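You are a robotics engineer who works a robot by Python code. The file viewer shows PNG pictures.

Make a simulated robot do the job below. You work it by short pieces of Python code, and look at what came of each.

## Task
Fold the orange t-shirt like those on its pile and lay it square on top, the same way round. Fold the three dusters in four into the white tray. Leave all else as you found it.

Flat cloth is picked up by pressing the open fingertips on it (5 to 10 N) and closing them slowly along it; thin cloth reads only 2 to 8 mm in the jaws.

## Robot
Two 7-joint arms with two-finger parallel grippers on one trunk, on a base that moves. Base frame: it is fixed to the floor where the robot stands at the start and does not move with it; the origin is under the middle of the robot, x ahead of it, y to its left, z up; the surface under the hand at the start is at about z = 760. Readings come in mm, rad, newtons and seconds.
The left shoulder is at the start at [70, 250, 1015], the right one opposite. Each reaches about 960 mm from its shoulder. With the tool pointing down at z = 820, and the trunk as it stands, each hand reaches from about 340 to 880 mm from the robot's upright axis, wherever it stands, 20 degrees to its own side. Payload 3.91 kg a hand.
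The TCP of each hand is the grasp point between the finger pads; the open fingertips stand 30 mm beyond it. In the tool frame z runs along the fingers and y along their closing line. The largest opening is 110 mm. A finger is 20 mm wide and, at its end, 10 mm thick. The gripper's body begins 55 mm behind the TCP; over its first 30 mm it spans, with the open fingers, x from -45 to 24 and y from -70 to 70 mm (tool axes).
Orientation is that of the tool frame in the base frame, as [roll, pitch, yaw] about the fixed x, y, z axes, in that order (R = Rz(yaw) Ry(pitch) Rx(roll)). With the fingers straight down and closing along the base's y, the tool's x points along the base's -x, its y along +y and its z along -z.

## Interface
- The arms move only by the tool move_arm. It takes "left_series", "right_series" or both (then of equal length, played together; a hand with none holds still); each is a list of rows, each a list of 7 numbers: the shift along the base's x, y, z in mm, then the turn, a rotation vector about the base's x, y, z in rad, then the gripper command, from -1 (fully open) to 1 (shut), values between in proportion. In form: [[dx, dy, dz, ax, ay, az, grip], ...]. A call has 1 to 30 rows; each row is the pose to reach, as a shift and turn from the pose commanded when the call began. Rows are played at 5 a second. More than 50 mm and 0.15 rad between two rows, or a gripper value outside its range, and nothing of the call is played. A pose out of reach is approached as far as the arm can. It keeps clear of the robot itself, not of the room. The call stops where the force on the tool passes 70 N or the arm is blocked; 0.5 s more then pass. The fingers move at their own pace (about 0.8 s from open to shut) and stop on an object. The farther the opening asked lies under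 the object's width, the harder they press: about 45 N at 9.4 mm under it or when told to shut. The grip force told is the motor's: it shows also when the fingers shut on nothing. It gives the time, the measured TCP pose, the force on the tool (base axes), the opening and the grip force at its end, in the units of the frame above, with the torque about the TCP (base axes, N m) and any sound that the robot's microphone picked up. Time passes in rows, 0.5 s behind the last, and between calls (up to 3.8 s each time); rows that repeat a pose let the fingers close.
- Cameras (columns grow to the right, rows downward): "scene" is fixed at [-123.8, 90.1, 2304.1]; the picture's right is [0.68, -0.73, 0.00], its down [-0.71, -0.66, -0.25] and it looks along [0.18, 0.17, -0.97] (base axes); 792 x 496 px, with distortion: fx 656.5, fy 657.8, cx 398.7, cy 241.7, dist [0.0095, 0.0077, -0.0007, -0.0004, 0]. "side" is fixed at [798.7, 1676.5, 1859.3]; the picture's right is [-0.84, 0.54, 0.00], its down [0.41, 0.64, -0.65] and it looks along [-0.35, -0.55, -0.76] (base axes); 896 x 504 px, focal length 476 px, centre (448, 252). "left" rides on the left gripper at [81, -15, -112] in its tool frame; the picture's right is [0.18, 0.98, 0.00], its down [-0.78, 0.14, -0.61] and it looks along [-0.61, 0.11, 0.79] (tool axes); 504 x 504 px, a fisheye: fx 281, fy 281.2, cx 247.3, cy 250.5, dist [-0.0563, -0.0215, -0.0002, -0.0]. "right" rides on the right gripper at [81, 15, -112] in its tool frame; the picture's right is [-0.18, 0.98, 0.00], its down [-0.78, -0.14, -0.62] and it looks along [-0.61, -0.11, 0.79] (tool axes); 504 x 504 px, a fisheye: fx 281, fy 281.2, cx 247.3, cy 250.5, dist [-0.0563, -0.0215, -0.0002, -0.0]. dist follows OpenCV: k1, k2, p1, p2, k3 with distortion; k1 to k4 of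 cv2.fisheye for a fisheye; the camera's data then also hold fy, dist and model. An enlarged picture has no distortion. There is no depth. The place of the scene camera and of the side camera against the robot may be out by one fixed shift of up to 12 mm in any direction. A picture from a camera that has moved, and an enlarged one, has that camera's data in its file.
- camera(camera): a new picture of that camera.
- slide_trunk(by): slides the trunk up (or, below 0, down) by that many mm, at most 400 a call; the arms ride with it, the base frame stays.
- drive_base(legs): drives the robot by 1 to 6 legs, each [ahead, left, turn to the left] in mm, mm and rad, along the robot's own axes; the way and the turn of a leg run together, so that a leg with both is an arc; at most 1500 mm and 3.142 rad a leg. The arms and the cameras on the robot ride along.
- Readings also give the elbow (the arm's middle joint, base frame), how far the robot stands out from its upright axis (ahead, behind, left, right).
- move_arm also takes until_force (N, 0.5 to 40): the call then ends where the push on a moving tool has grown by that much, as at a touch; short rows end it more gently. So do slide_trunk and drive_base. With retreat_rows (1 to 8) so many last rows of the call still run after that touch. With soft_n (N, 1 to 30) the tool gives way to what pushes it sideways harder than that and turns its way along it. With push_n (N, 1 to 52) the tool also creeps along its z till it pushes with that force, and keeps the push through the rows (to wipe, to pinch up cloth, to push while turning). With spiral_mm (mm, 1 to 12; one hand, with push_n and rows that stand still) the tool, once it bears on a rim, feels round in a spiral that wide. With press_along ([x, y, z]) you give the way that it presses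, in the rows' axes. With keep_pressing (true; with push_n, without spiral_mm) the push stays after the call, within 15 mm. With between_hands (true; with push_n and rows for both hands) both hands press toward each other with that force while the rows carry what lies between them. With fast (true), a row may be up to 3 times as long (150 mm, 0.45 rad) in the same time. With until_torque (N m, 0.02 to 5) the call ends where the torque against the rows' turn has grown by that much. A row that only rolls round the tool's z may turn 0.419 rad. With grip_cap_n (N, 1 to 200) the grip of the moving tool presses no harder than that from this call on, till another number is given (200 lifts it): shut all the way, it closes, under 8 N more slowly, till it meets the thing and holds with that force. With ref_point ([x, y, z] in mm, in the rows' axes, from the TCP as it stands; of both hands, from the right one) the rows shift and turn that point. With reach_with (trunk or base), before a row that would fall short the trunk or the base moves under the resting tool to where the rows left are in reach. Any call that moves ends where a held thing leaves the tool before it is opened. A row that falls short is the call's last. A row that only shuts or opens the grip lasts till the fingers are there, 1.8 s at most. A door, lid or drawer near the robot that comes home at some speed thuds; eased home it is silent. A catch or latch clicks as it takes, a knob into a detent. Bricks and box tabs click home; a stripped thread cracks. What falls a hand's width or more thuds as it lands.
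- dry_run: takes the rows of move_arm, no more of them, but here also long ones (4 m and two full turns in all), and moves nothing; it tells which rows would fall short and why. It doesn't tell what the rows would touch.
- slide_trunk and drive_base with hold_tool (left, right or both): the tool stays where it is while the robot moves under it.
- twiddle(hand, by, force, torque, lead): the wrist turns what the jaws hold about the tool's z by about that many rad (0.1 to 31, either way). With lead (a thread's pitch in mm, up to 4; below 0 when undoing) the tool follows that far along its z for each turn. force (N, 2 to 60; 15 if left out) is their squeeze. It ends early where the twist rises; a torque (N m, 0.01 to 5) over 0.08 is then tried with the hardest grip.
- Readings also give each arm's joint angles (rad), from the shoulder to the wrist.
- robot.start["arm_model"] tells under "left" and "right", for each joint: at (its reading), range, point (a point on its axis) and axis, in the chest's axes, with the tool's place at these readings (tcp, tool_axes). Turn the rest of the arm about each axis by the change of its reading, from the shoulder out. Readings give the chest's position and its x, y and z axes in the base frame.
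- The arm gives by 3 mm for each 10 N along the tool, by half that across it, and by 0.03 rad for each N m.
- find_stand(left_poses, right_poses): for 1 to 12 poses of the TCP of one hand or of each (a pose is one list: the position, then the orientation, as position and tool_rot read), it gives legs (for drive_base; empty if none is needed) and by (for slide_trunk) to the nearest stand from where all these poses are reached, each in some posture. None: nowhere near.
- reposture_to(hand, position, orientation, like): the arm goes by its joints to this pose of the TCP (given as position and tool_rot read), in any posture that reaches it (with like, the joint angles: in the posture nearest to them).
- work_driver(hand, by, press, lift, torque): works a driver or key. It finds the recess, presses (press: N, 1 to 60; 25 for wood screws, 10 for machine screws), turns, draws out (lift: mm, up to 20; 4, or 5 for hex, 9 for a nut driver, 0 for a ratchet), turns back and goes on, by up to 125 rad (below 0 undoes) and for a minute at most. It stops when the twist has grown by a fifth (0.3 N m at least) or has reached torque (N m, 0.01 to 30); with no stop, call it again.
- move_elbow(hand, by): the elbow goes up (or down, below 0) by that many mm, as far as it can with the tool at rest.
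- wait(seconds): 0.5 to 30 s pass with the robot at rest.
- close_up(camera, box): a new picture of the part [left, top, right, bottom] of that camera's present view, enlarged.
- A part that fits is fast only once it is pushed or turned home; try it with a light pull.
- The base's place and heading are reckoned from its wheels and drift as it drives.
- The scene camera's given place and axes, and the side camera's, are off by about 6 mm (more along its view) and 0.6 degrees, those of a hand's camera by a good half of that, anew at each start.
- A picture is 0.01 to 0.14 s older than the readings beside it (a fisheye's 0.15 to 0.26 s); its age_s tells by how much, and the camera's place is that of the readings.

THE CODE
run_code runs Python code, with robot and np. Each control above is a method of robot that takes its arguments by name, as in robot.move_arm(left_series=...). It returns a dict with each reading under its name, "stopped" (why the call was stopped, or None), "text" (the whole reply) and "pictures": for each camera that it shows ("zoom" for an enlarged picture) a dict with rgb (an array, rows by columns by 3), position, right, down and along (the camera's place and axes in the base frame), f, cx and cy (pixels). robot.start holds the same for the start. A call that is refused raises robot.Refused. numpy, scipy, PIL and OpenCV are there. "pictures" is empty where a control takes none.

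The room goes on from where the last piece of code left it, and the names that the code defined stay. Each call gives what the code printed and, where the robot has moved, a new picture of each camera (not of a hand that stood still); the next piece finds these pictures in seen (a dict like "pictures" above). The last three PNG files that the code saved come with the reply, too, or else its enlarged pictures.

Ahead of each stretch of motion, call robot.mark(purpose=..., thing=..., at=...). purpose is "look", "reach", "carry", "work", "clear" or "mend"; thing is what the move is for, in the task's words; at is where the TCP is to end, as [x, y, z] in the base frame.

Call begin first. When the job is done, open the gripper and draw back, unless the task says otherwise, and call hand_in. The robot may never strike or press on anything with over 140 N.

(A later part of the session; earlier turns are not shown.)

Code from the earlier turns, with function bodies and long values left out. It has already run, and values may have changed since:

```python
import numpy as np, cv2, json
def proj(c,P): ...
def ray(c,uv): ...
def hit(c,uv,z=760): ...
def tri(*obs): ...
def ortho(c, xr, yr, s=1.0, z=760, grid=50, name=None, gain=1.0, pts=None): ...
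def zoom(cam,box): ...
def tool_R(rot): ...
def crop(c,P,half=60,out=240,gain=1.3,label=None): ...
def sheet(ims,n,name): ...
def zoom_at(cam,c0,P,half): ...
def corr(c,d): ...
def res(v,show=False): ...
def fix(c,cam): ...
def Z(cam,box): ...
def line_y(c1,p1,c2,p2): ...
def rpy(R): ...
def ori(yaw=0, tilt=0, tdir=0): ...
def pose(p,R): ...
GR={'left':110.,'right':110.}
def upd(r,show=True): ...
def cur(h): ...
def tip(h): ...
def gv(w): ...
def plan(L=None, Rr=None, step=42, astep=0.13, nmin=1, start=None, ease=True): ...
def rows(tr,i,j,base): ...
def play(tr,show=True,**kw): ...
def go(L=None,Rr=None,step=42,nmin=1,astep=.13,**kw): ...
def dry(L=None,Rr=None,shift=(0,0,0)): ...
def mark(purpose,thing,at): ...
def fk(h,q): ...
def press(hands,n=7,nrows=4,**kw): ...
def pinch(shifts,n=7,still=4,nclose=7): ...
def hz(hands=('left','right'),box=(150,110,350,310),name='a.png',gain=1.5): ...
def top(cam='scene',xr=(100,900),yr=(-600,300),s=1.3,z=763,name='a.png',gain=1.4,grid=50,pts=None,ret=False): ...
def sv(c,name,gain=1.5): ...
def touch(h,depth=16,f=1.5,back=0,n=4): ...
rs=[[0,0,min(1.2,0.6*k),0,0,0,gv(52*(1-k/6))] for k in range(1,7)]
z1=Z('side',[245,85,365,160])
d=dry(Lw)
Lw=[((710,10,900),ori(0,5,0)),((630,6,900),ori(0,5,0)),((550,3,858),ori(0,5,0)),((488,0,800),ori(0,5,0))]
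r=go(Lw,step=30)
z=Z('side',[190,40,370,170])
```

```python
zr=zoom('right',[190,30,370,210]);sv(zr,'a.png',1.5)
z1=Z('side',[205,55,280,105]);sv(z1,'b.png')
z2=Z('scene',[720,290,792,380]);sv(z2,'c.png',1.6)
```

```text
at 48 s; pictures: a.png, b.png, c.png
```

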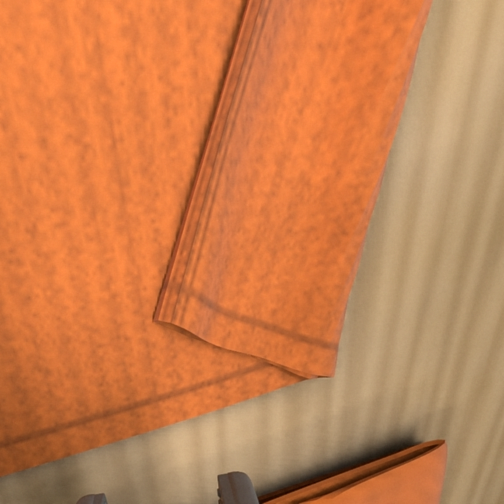

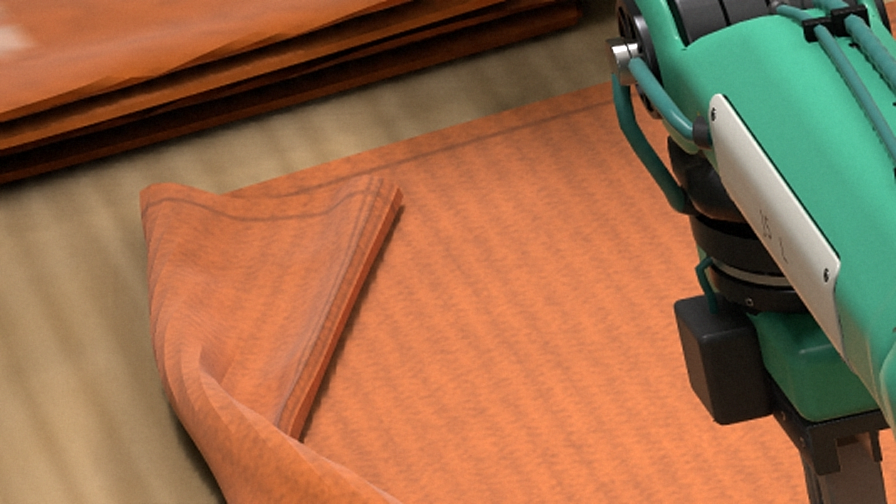

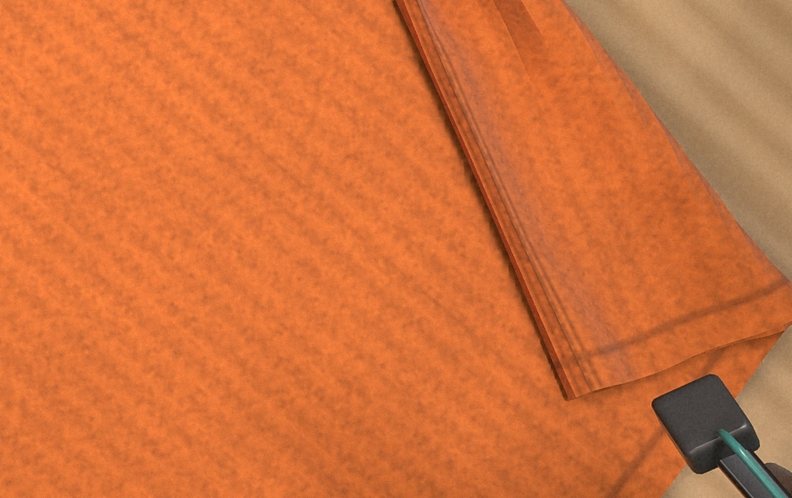

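```python
p,e=tri((zr,(155,320)),(z1,(398,188)),(z2,(568,400)));print(p,e)
p2=hit(zr,(205,150),p[2]);p1=hit(zr,(155,320),p[2]);u=(p2-p1)/np.linalg.norm(p2-p1);print(p1,u)
nrm=np.array([u[1],-u[0],0]);yaw=np.degrees(np.arctan2(nrm[1],nrm[0]))-90;print(yaw)
g=p1+16*u+4*nrm
mark('mend','orange t-shirt',(g[0],g[1],795))
r=go(None,[((g[0]-12,g[1]-12,815),ori(-108,6,0),34),((g[0],g[1],775),ori(yaw),34)],step=30)
r=touch('right',16,1.3,n=8)
hz(('right',))
```

```text
[ 536.99331698 -445.00944243  772.00020244] [2.074875794106465, 0.8450498758128933, 2.83225302127591]
[ 538.79246251 -446.294189    772.00020244] [0.50555916 0.86279194 0.        ]
-120.36847755417277
t 50.4 stopped None
  left tip [4.881e+02 1.000e-01 7.997e+02] F [0.1 0.  0.1] open 4.3 gf 33.6 q [ 1.57  0.36 -1.55  1.95  1.48 -1.59  1.58]
  right tip [ 550.1 -434.1  775.5] F [-2.1  5.7  1.5] open 33.8 gf 0.2 q [ 1.46  1.22 -1.48  1.8   1.53 -1.56  2.68]
   right joints allow a turn about the tool's z of: [0.175, -5.585]
t 52.6 stopped stopped in row 8 (right hand): the force on the tool changed by as much as was asked; the commanded pose now lies on the row's line, as far along as the tool got
  left tip [4.881e+02 1.000e-01 7.996e+02] F [ 0.  -0.1 -0.1] open 4.3 gf 34.0 q [ 1.57  0.36 -1.55  1.95  1.48 -1.59  1.58]
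  right tip [ 550.5 -433.9  763.5] F [-0.1  0.2  1.2] open 33.8 gf 0.1 q [ 1.44  1.22 -1.48  1.8   1.52 -1.54  2.68]
   right joints allow a turn about the tool's z of: [0.175, -5.585] | stopped in row 8 (right hand): the force on the tool changed by as much as was asked; the commanded pose now lies on the row's line, as far along as the tool got
at 53 s; pictures: scene, right, side, a.png
```

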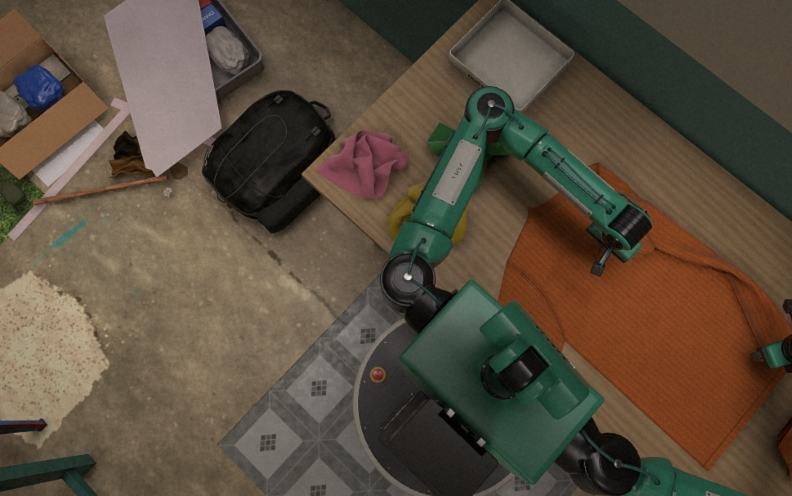

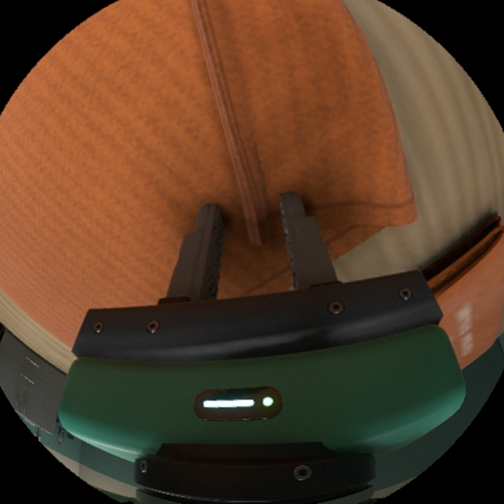

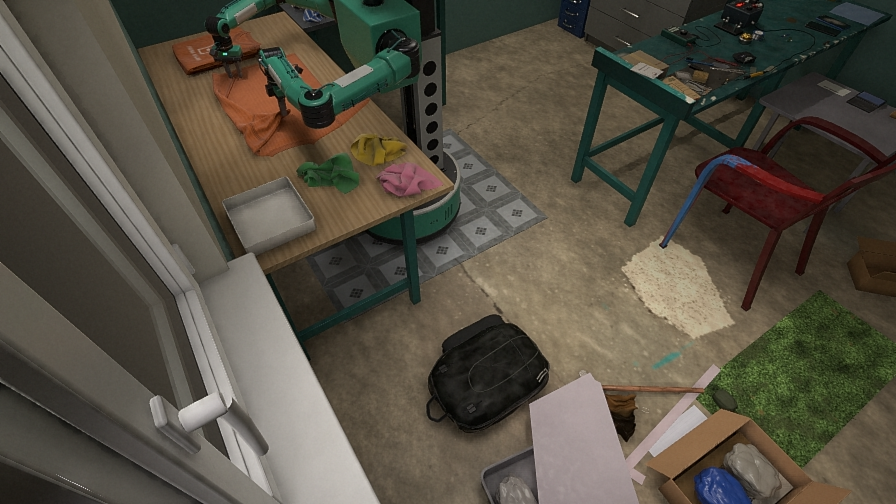

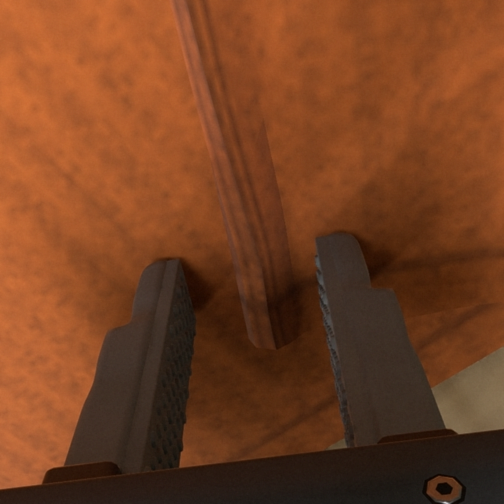

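```python
def close(h,shift=(0,0,0),n=5,rise=1.2):
    w=GR[h];s=np.array(shift,float)
    rs=[[float(s[0]*k/n),float(s[1]*k/n),float(s[2]*k/n+min(rise,0.7*k)),0,0,0,gv(w*(1-k/n))] for k in range(1,n+1)];rs.append(rs[-1]);GR[h]=0.
    return upd(robot.move_arm(**{h+'_series':rs}))
mark('mend','orange t-shirt',(555,-477,803))
r=close('right',8*nrm,5,1.5)
if r['right_opening']>1.2:
    r=go([((480,6,795),ori(0,3,0)),((468,14,785),ori(0,0,0))],[((555,-455,782),ori(-105)),((555,-477,778),ori(-92))],step=14)
c=top(xr=(200,750));z=Z('side',[190,40,370,170]);sv(z,'b.png')
```

```text
t 54.0 stopped None
  left tip [4.880e+02 1.000e-01 7.997e+02] F [-0.2 -0.2  0. ] open 4.3 gf 34.2 q [ 1.57  0.36 -1.55  1.95  1.48 -1.59  1.58]
  right tip [ 557.1 -438.1  765.5] F [-0.3  0.1  1.8] open 2.2 gf 29.8 q [ 1.44  1.21 -1.48  1.77  1.51 -1.55  2.66]
   right joints allow a turn about the tool's z of: [0.349, -5.585]
t 55.5 stopped None
  left tip [467.5  14.3 785. ] F [0.1 0.  0.3] open 4.3 gf 34.2 q [ 1.53  0.4  -1.55  1.97  1.53 -1.59  1.58]
  right tip [ 554.7 -477.2  776.4] F [ 0.5 -0.8 -0.1] open 2.5 gf 30.0 q [ 1.44  1.26 -1.45  1.73  1.52 -1.57  2.08]
   left joints allow a turn about the tool's z of: [4.538, -1.396] | right joints allow a turn about the tool's z of: [0.873, -5.061]
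at 56 s; pictures: scene, right, left, side, a.png, b.png
```

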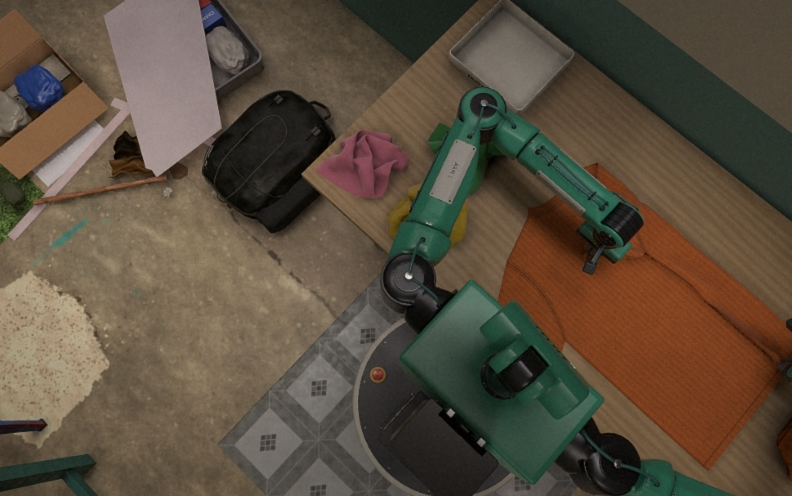

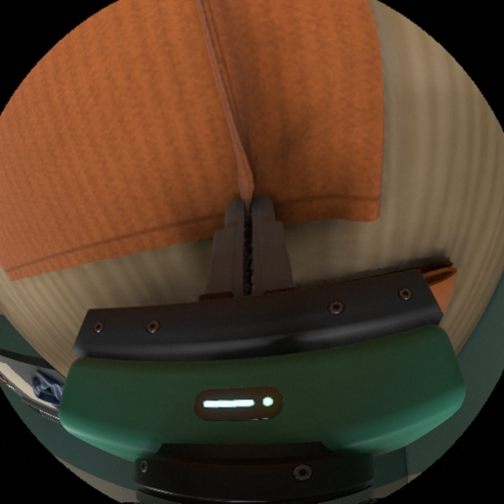

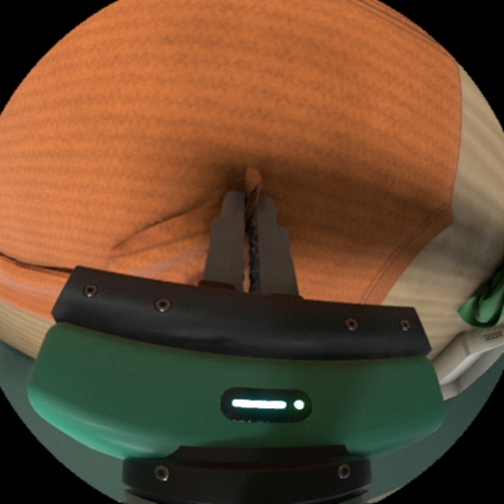

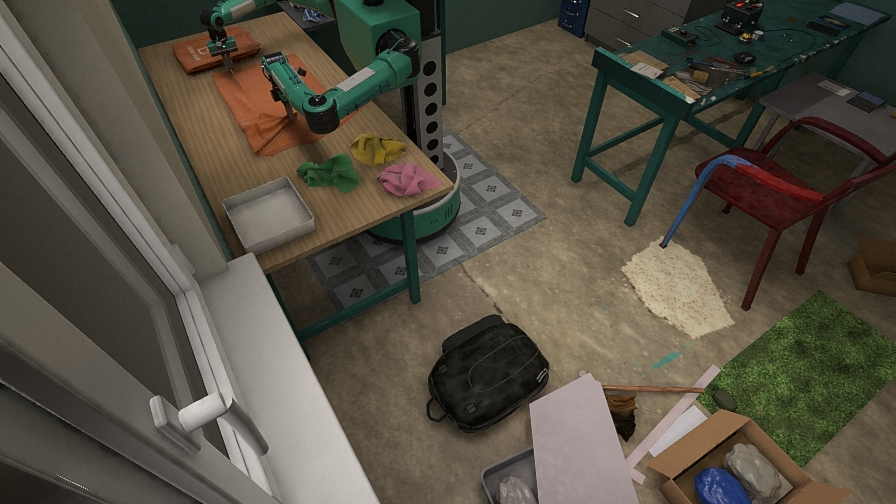

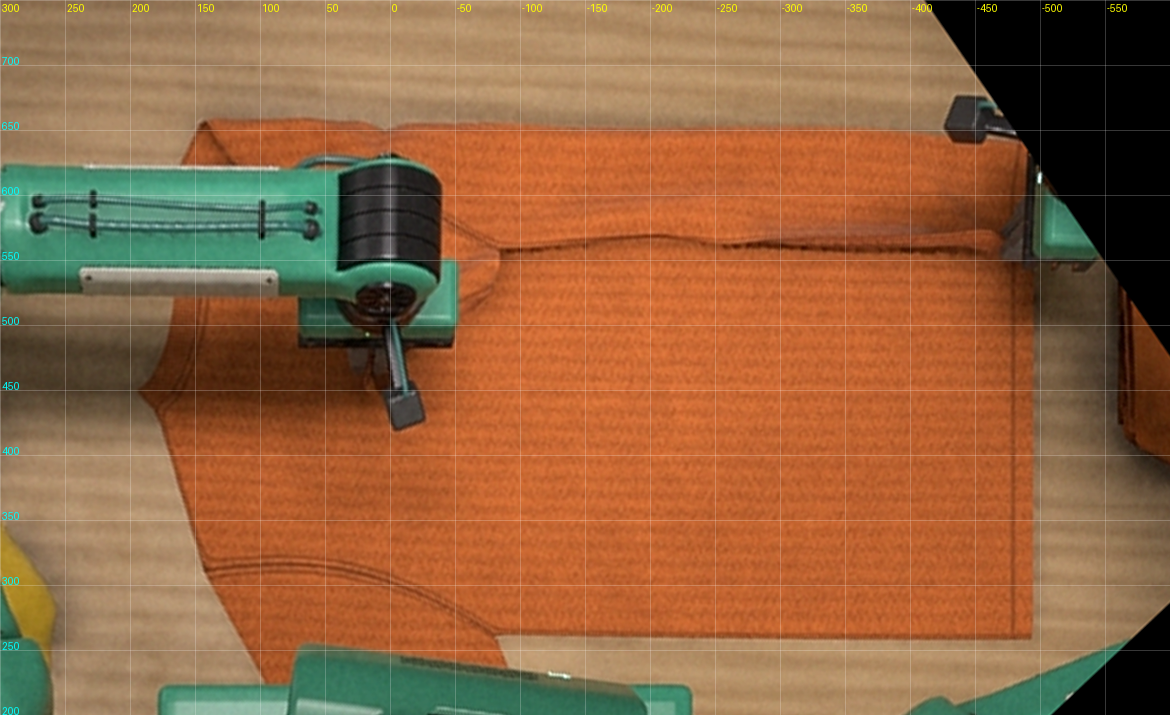

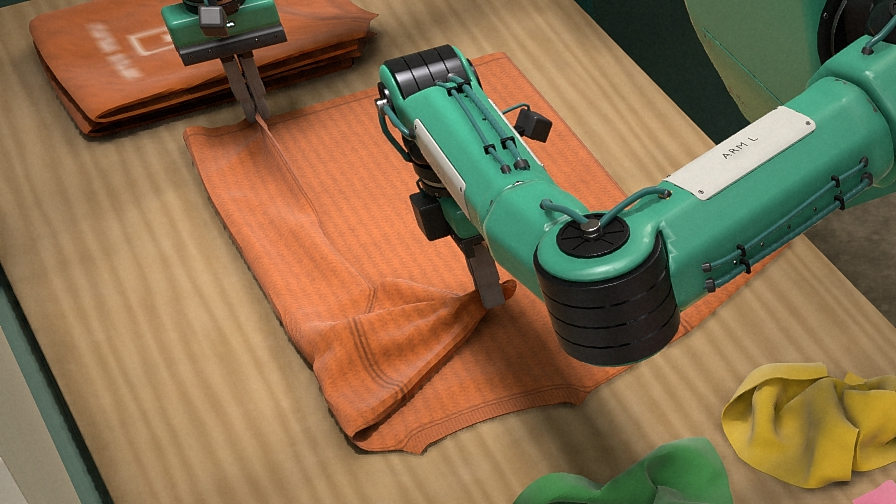

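```python
mark('clear','orange t-shirt',(420,20,880))
r=go([((467,18,770),None,0),((467,19,768),None,25),((467,19,769),None,54),((462,19,800),None,54),((430,25,860),ori(-30),44)],
     [((552,-478,770),None,0),((549,-478,769),None,14),((546,-478,771),None,30),((540,-478,800),None,34),((470,-470,860),ori(-90),38)],step=25,nmin=12)
c=top(xr=(200,750));z=Z('side',[190,40,390,170]);sv(z,'b.png');ortho(z,(80,750),(-600,300),1.2,763,name='c.png',gain=1.4)
```

```text
t 58.7 stopped None
  left tip [430.7  24.9 859.5] F [0.1 0.3 0. ] open 43.9 gf 0.1 q [ 1.63  0.42 -1.44  2.08  1.69 -1.67  1.14]
  right tip [ 471.  -470.   860.1] F [ 0.  -0.9  0. ] open 38.2 gf 0.0 q [ 1.55  1.43 -1.37  1.98  1.64 -1.74  2.12]
   left joints allow a turn about the tool's z of: [4.014, -1.92] | right joints allow a turn about the tool's z of: [0.873, -5.061]
at 59 s; pictures: scene, right, left, side, a.png, b.png, c.png
```

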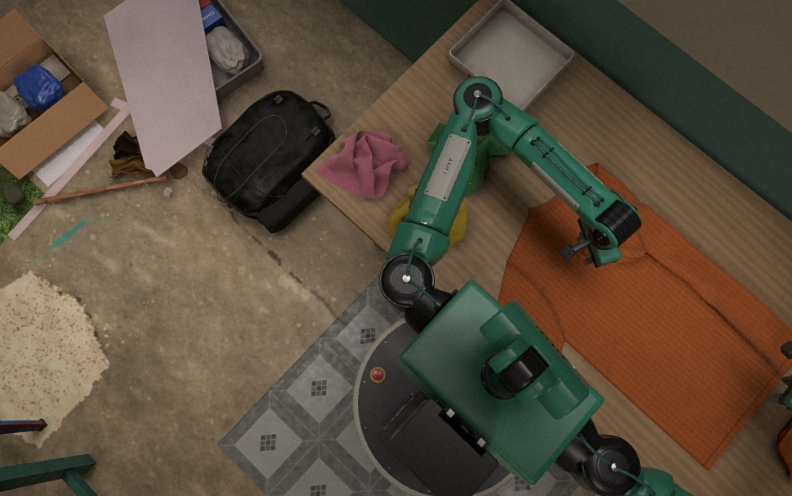

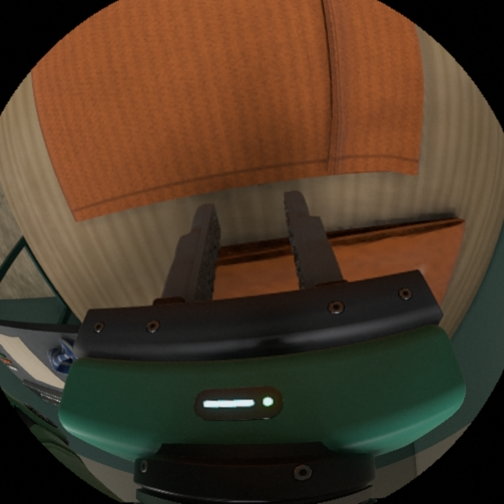

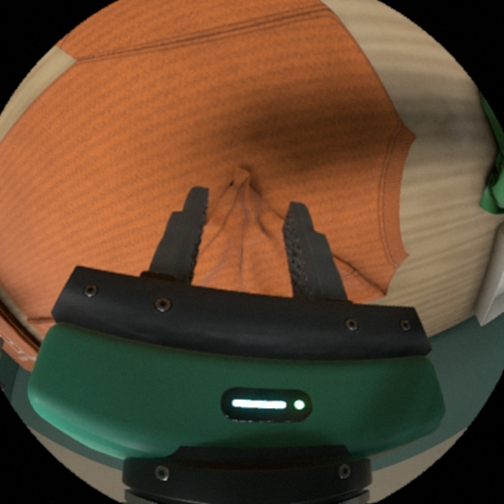

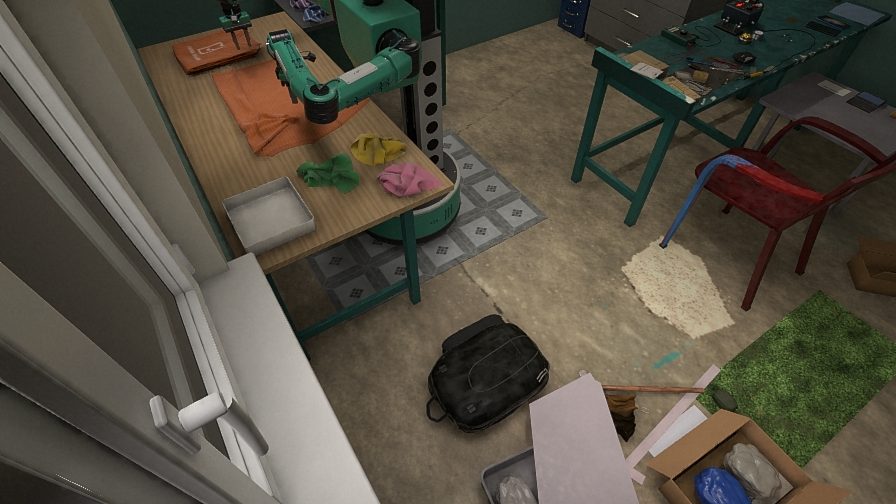

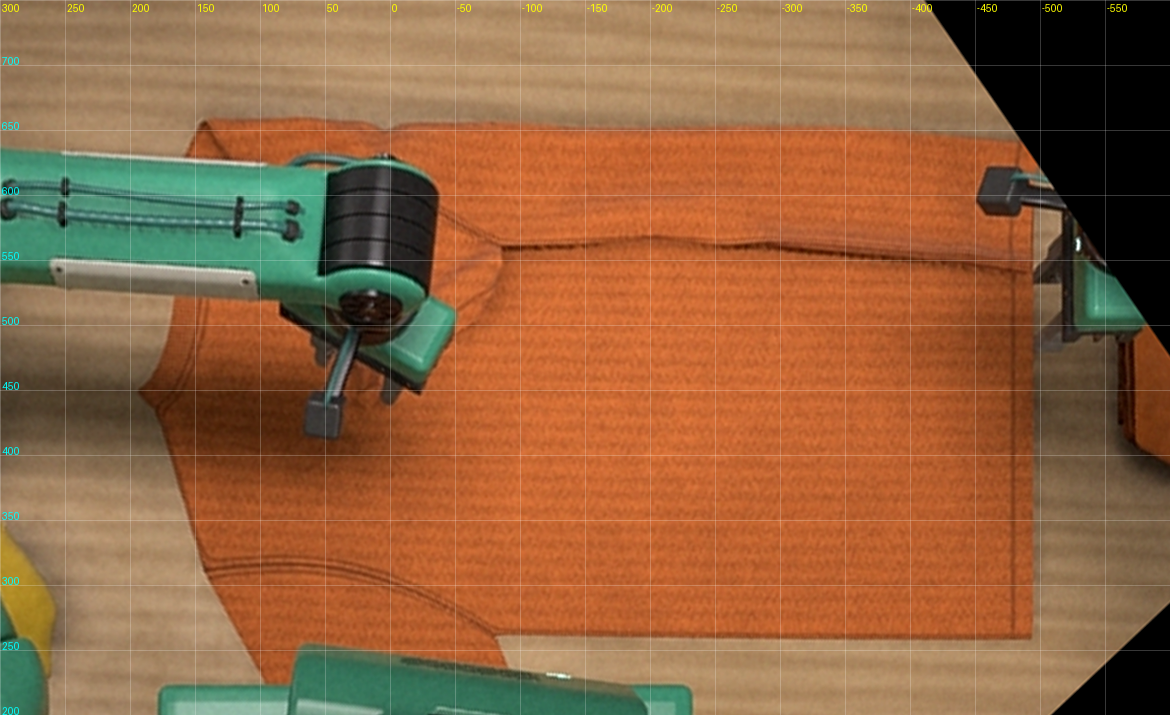

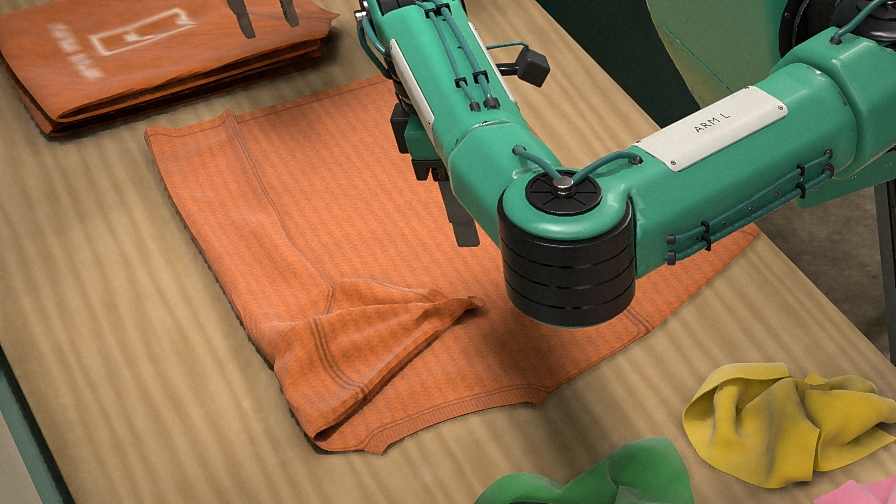

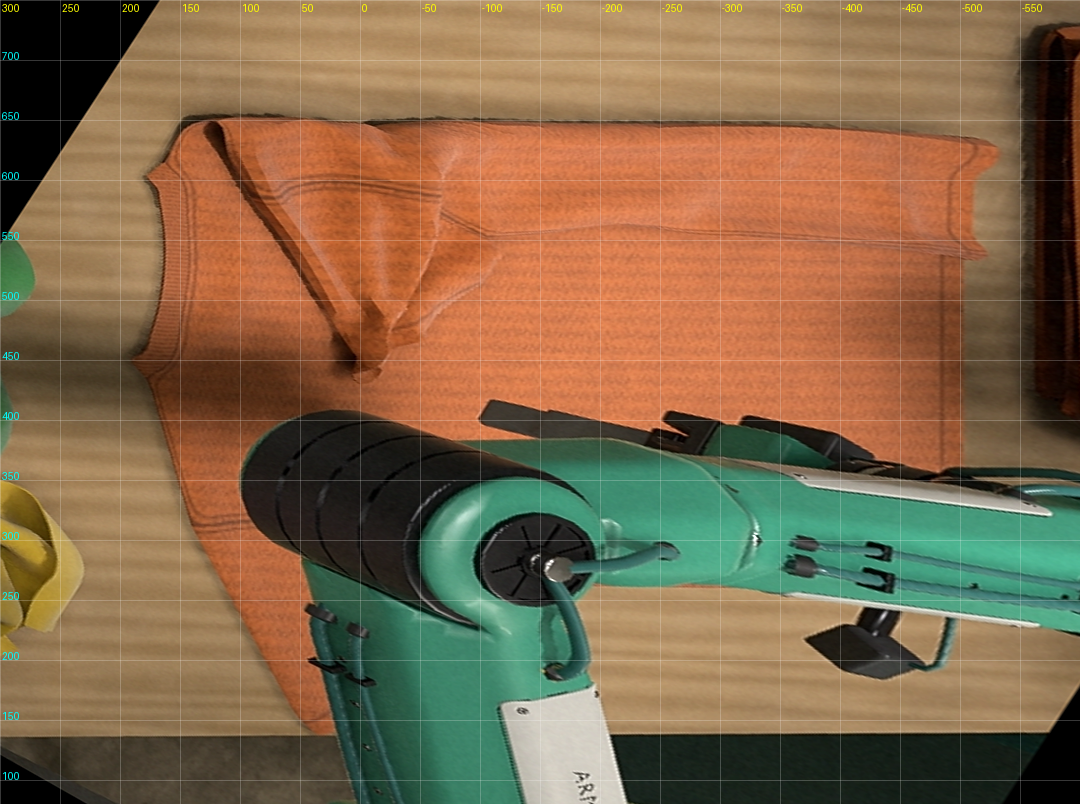

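```python
Lw=[((280,35,900),ori(-70)),((171,35,830),ori(-90)),((171,35,762),ori(-90)),((230,35,850),ori(-90,10,180)),((377,35,915),ori(-90,22,180)),((510,35,850),ori(-90,34,180)),((571,35,782),ori(-90,42,180))]
Rw=[((350,-476,900),ori(-90)),((288,-476,830),ori(-90)),((288,-476,762),ori(-90)),((320,-476,795),ori(-90,10,180)),((366,-476,812),ori(-90,22,180)),((412,-476,795),ori(-90,34,180)),((431,-476,775),ori(-90,42,180))]
for sh in [(-70,-60,130),(-70,-100,180),(-60,-100,230),(-90,-60,80)]:
    print(sh);d=dry(Lw,Rw,shift=np.array(sh))
```

```text
(-70, -60, 130)
left hand would fall short: row 2, 3 (row 2: joint 4 at its end (1 is at the shoulder); short by 63.0 mm and 0.175 rad; another posture of the arm reaches the last pose; with reach_with the robot looks for a place from which the rows are in reach)
(-70, -100, 180)
left hand would fall short: row 2, 3 (row 2: joint 4 at its end (1 is at the shoulder); short by 71.0 mm and 0.192 rad; another posture of the arm reaches the last pose; with reach_with the robot looks for a place from which the rows are in reach)
(-60, -100, 230)
left hand would fall short: row 7 (row 7: the arm is stretched; short by 5.0 mm and 0.0 rad; the last pose is in reach with the trunk moved by -50.0 mm; with reach_with the robot looks for a place from which the rows are in reach)
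(-90, -60, 80)
left hand would fall short: row 2, 3 (row 2: joint 4 at its end (1 is at the shoulder); short by 48.0 mm and 0.14 rad; another posture of the arm reaches the last pose; with reach_with the robot looks for a place from which the rows are in reach)
at 59 s; pictures: scene, side
```

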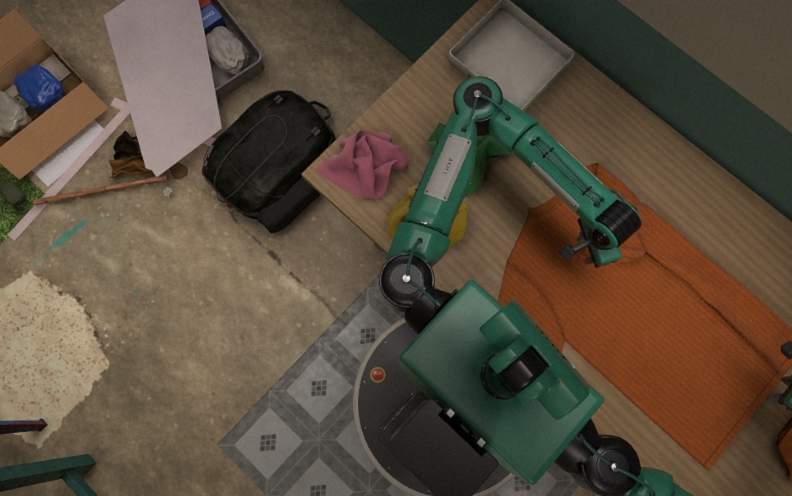

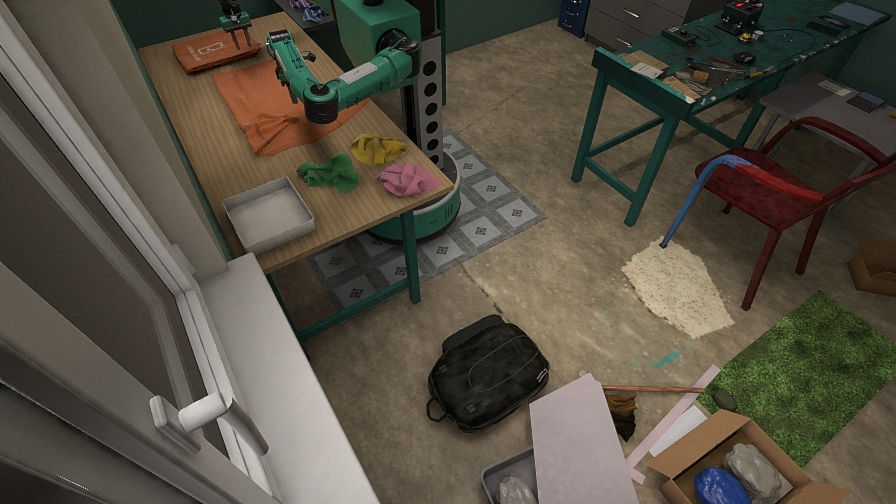

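```python
Lw=[((260,35,900),ori(-70)),((171,35,810),ori(-90)),((171,35,762),ori(-90)),((230,35,850),ori(-90,10,180)),((377,35,915),ori(-90,22,180)),((510,35,850),ori(-90,33,180)),((571,35,782),ori(-90,40,180)),((600,35,810),ori(-90,34,180))]
for sh in [(-50,-90,240),(-40,-60,220),(-50,-60,200),(-40,-100,260)]:
    print(sh);d=dry(Lw,Rw+[Rw[-1]],shift=np.array(sh))
```

```text
(-50, -90, 240)
every row is in reach
(-40, -60, 220)
every row is in reach
(-50, -60, 200)
every row is in reach
(-40, -100, 260)
every row is in reach
at 59 s; pictures: scene, side
```

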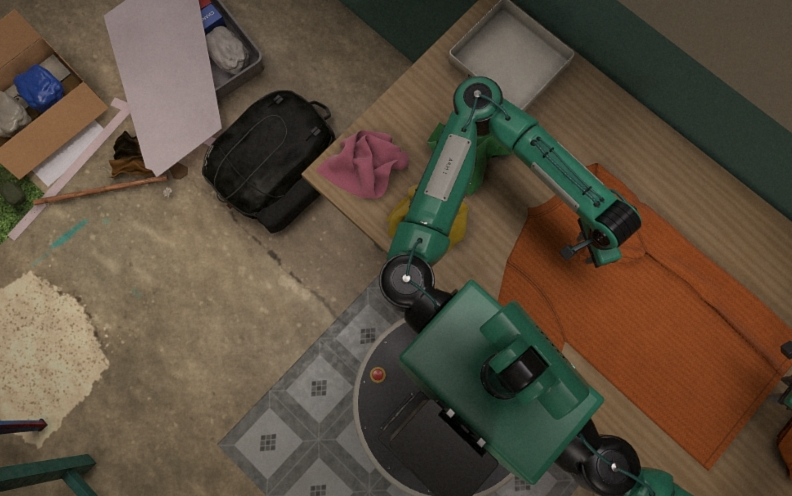

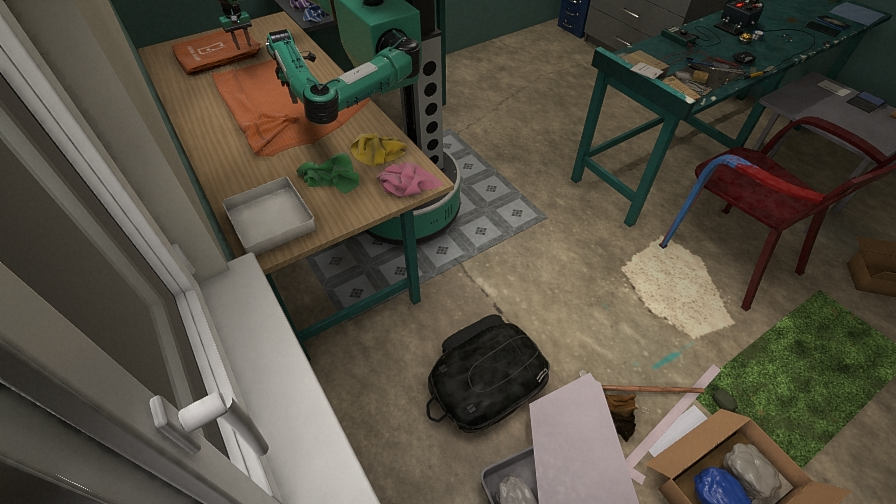

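```python
mark('reach','orange t-shirt',(172,35,845))
r=upd(robot.slide_trunk(by=200,hold_tool='both'))
r=upd(robot.drive_base(legs=[[-50,-60,0]]));print(r['robot x, y, heading'],r['chest position'])
r=go([((260,15,850),ori(-70),38),((174,35,815),ori(-90),36)],[((345,-495,845),ori(-90),38),((289,-476,815),ori(-90),38)])
```

```text
t 62.4 stopped None
  left tip [430.6  24.9 859. ] F [ 0.3  0.1 -0.1] open 43.9 gf 0.1 q [ 1.34  0.42 -1.71  2.02  1.27 -1.46  1.12]
  right tip [ 469.8 -470.2  859.5] F [ 0.2 -0.9 -0.3] open 38.2 gf 0.2 q [ 1.27  1.39 -1.6   1.92  1.4  -1.29  2.13]
t 64.1 stopped None
  left tip [381.  -34.6 860.1] F [0.3 0.4 0. ] open 43.9 gf 0.1 q [ 1.34  0.42 -1.71  2.03  1.28 -1.46  1.12]
  right tip [ 422.1 -529.1  860.5] F [ 0.3 -1.1 -0.2] open 38.2 gf 0.1 q [ 1.27  1.39 -1.6   1.93  1.4  -1.29  2.13]
[-52.6, -60.2, 0.009] [-45.6, -62.3, 1216.2]
t 66.6 stopped None
  left tip [173.8  34.7 815.5] F [0.1 0.7 0.1] open 35.6 gf 0.0 q [ 1.25  0.44 -2.07  2.5   0.88 -1.46  0.6 ]
  right tip [ 289.  -476.2  814.6] F [ 0.5 -1.1 -0.1] open 38.2 gf 0.1 q [ 1.09  1.54 -1.69  2.27  1.14 -1.14  2.41]
   left joints allow a turn about the tool's z of: [4.189, -2.967] | right joints allow a turn about the tool's z of: [0.524, -5.411]
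at 67 s; pictures: scene, right, left, side
```

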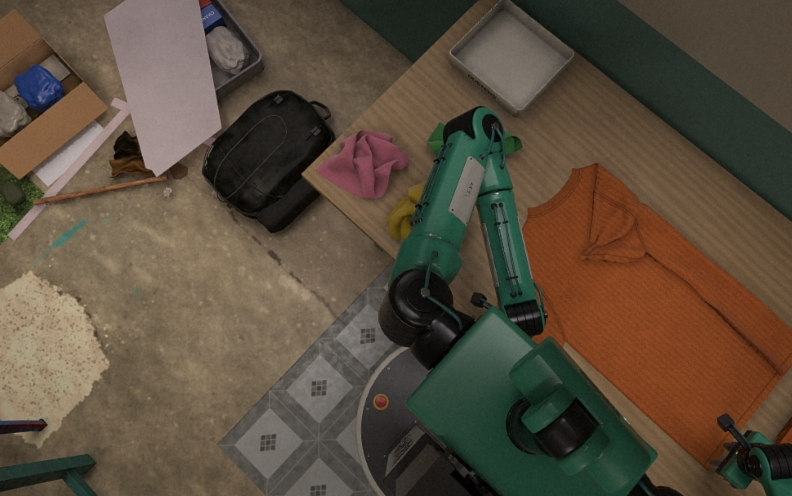

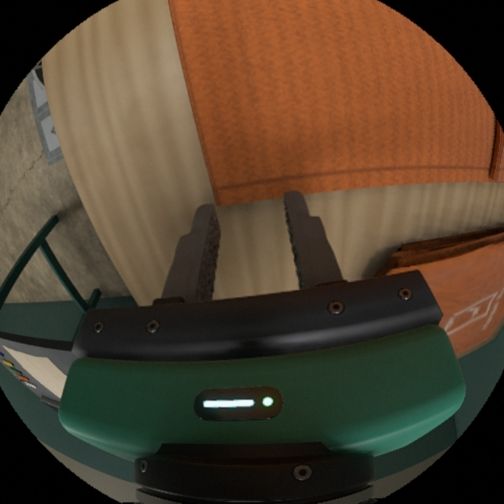

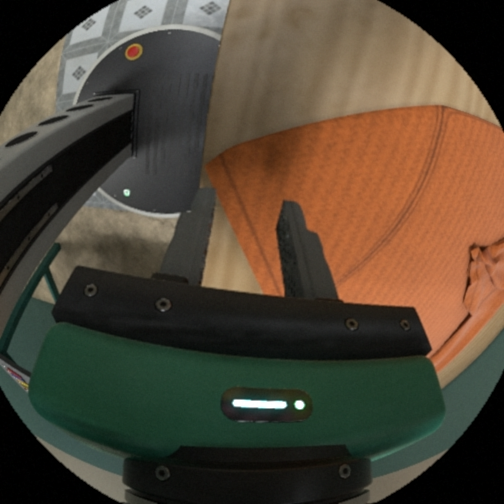

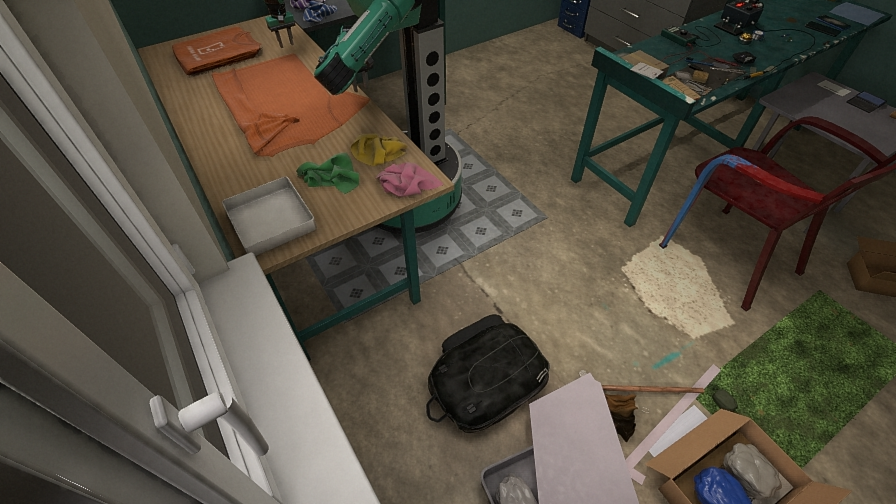

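```python
ortho(seen['left'],(90,330),(-100,170),2.5,z=762,name='a.png',gain=1.1)
ortho(seen['right'],(180,420),(-560,-300),2.5,z=762,name='b.png',gain=1.3)
c=top(xr=(100,750),name='c.png')
```

```text
at 67 s; pictures: a.png, b.png, c.png
```

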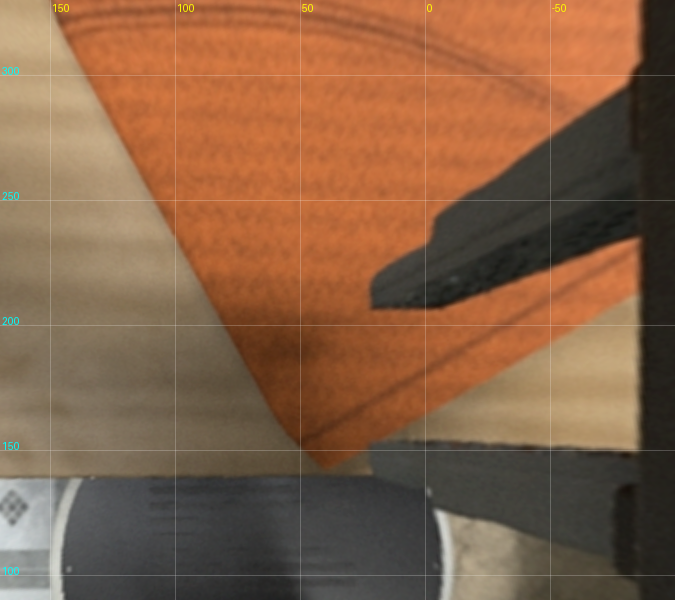

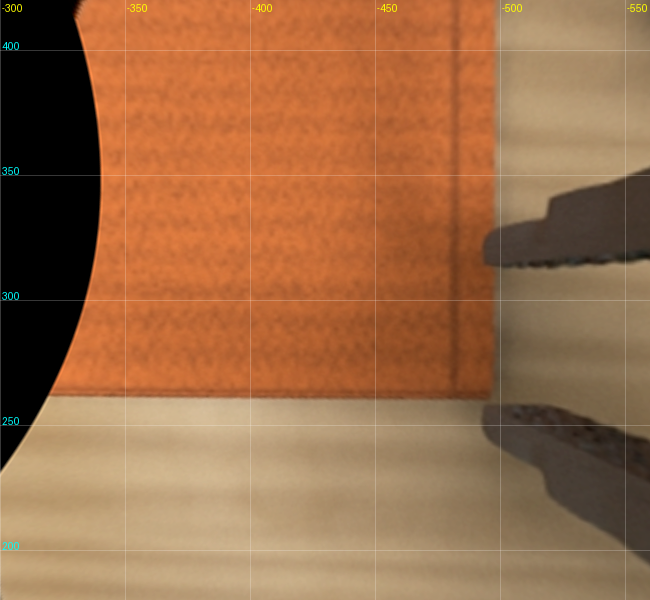

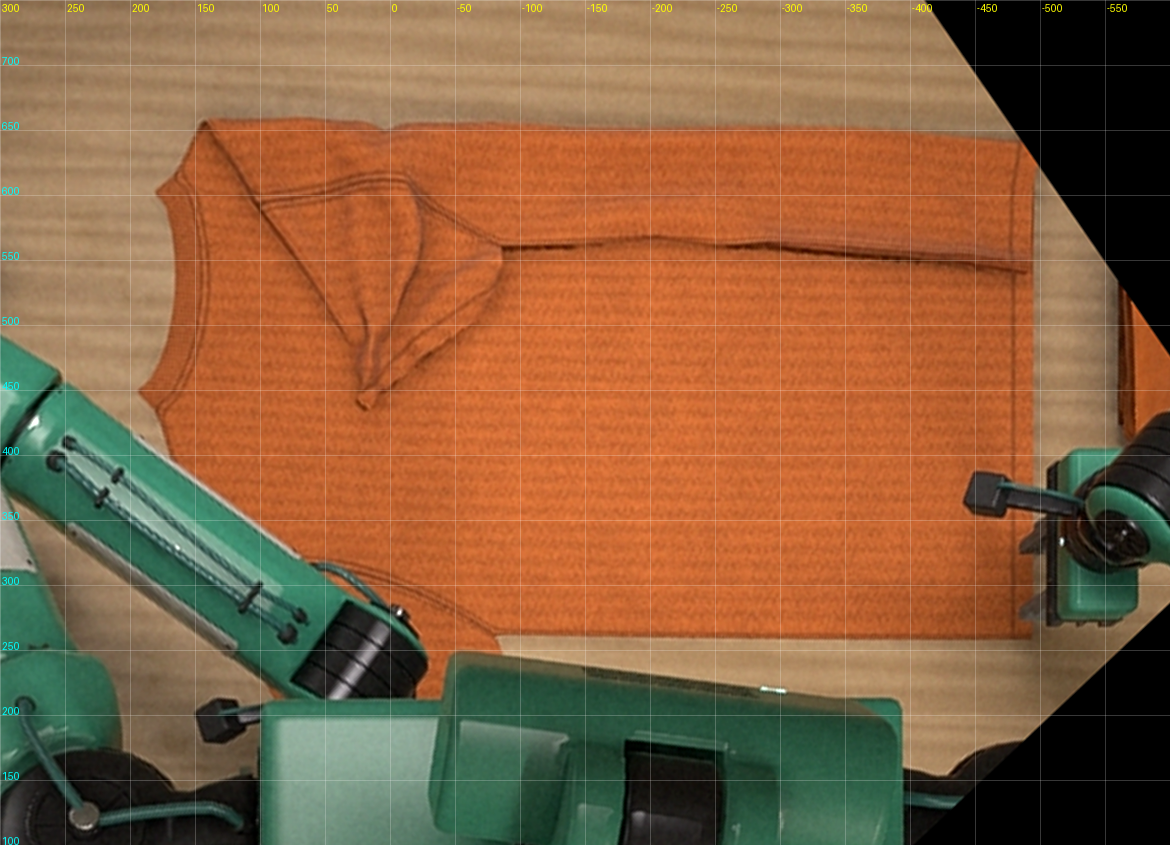

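```python
mark('reach','orange t-shirt',(190,37,791))
r=go([((174,37,765),None,36)],[((289,-479,764),None,38)],step=22)
r=pinch({'left':(16,0,0),'right':(17,0,0)},7,still=5,nclose=6)
hz()
```

```text
t 67.7 stopped None
  left tip [174.1  37.4 764.3] F [0.1 0.4 0.1] open 35.6 gf 0.0 q [ 1.18  0.45 -2.15  2.4   0.76 -1.39  0.56]
  right tip [ 288.6 -479.3  764.5] F [ 0.9 -0.9 -0.1] open 38.2 gf 0.0 q [ 1.01  1.47 -1.74  2.19  1.06 -1.04  2.44]
   left joints allow a turn about the tool's z of: [4.014, -3.491] | right joints allow a turn about the tool's z of: [0.524, -5.411]
t 70.3 stopped None
  left tip [188.2  37.5 760.8] F [-2.   0.9  7.2] open 1.8 gf 39.5 q [ 1.2   0.47 -2.14  2.38  0.79 -1.35  0.52]
  right tip [ 304.9 -479.   761.2] F [-1.5 -0.4  6.4] open 3.6 gf 44.1 q [ 1.01  1.44 -1.72  2.15  1.07 -1.05  2.43]
   left joints allow a turn about the tool's z of: [4.014, -3.665] | right joints allow a turn about the tool's z of: [0.524, -5.411]
at 70 s; pictures: scene, right, left, side, a.png
```

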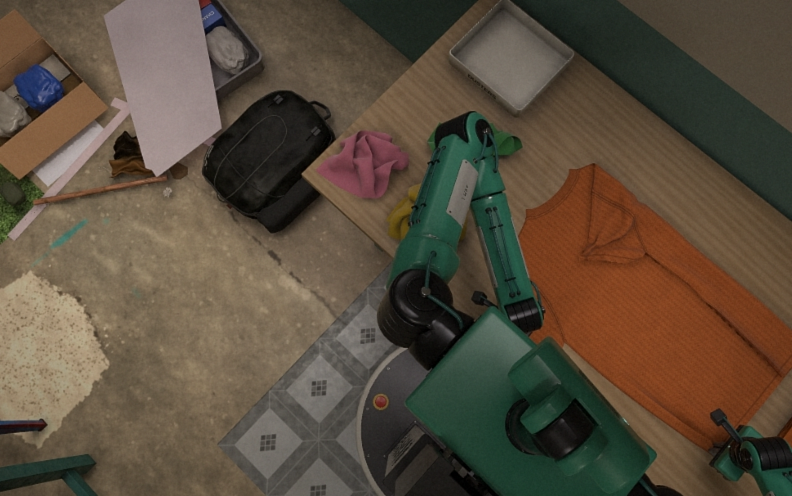

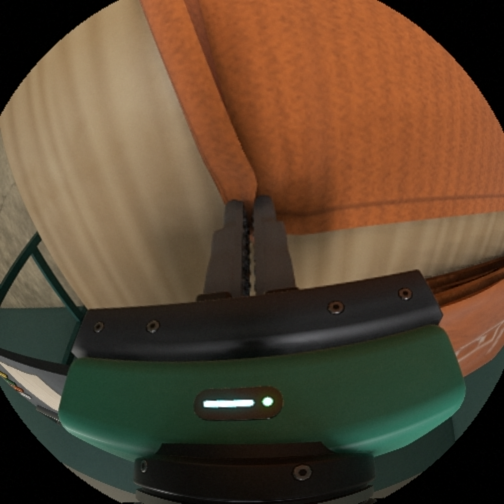

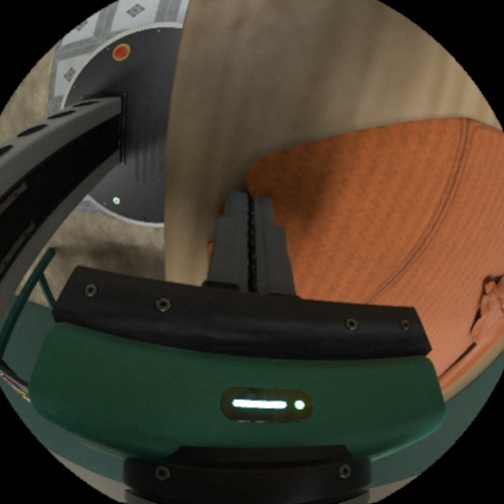

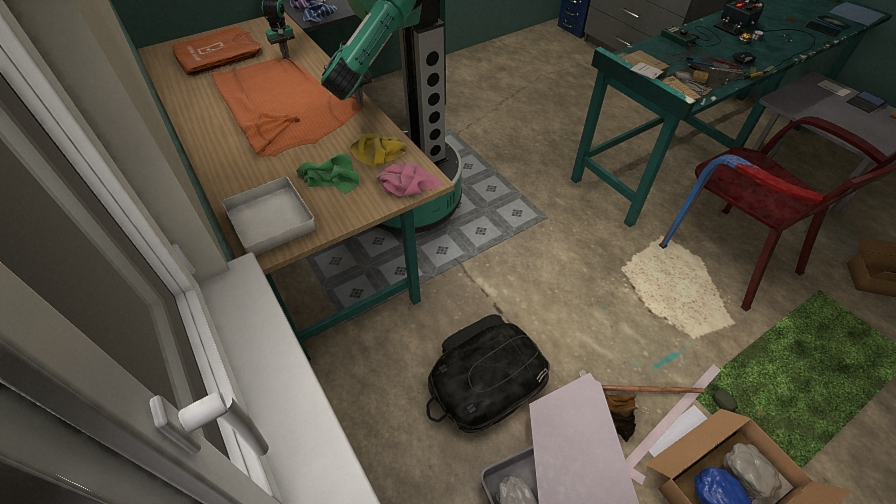

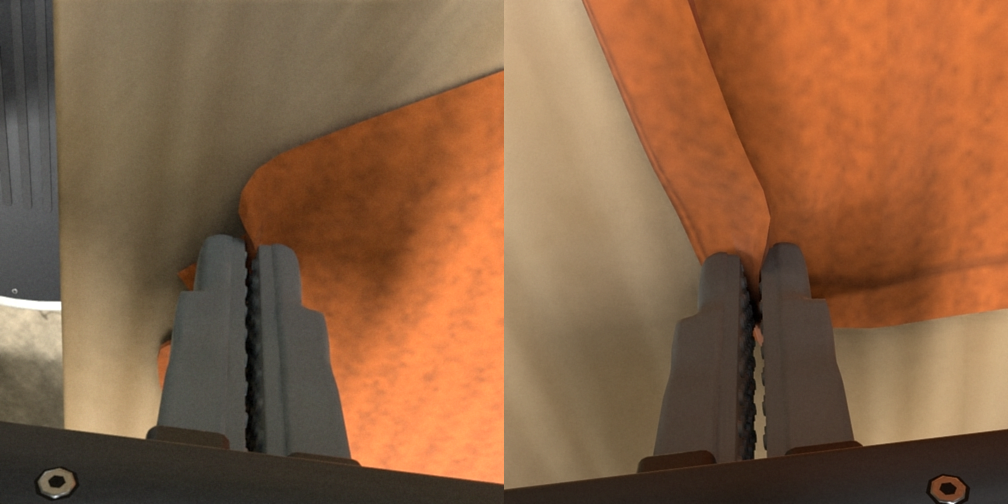

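```python
mark('work','orange t-shirt',(575,37,823))
Lw=[((218,37,832),ori(-90,7,180)),((292,37,895),ori(-90,15,180)),((380,37,915),ori(-90,23,180)),((468,37,888),ori(-90,31,180)),((525,37,842),ori(-90,37,180)),((555,37,802),ori(-90,40,180))]
Rw=[((314,-479,786),ori(-90,7,180)),((337,-479,806),ori(-90,16,180)),((365,-479,812),ori(-90,24,180)),((395,-479,802),ori(-90,33,180)),((414,-479,788),ori(-90,39,180)),((424,-479,777),ori(-90,42,180))]
r=go(Lw,Rw,step=28)
c=top(xr=(200,750));z=Z('side',[190,40,390,170]);sv(z,'b.png');ortho(z,(200,750),(-600,300),1.3,763,name='c.png',gain=1.4)
```

```text
t 75.4 stopped None
  left tip [557.1  36.8 799.7] F [-0.4  0.2 -0.1] open 1.8 gf 39.8 q [ 1.31  0.14 -1.8   0.75  1.97 -1.77 -0.97]
  right tip [ 424.9 -479.2  774.1] F [-1.2  0.5  0.4] open 3.6 gf 42.7 q [ 1.16  0.9  -1.66  1.32  1.72 -1.77  2.  ]
   left joints allow a turn about the tool's z of: [1.92, -4.189] | right joints allow a turn about the tool's z of: [1.047, -4.887]
at 75 s; pictures: scene, right, left, side, a.png, b.png, c.png
```

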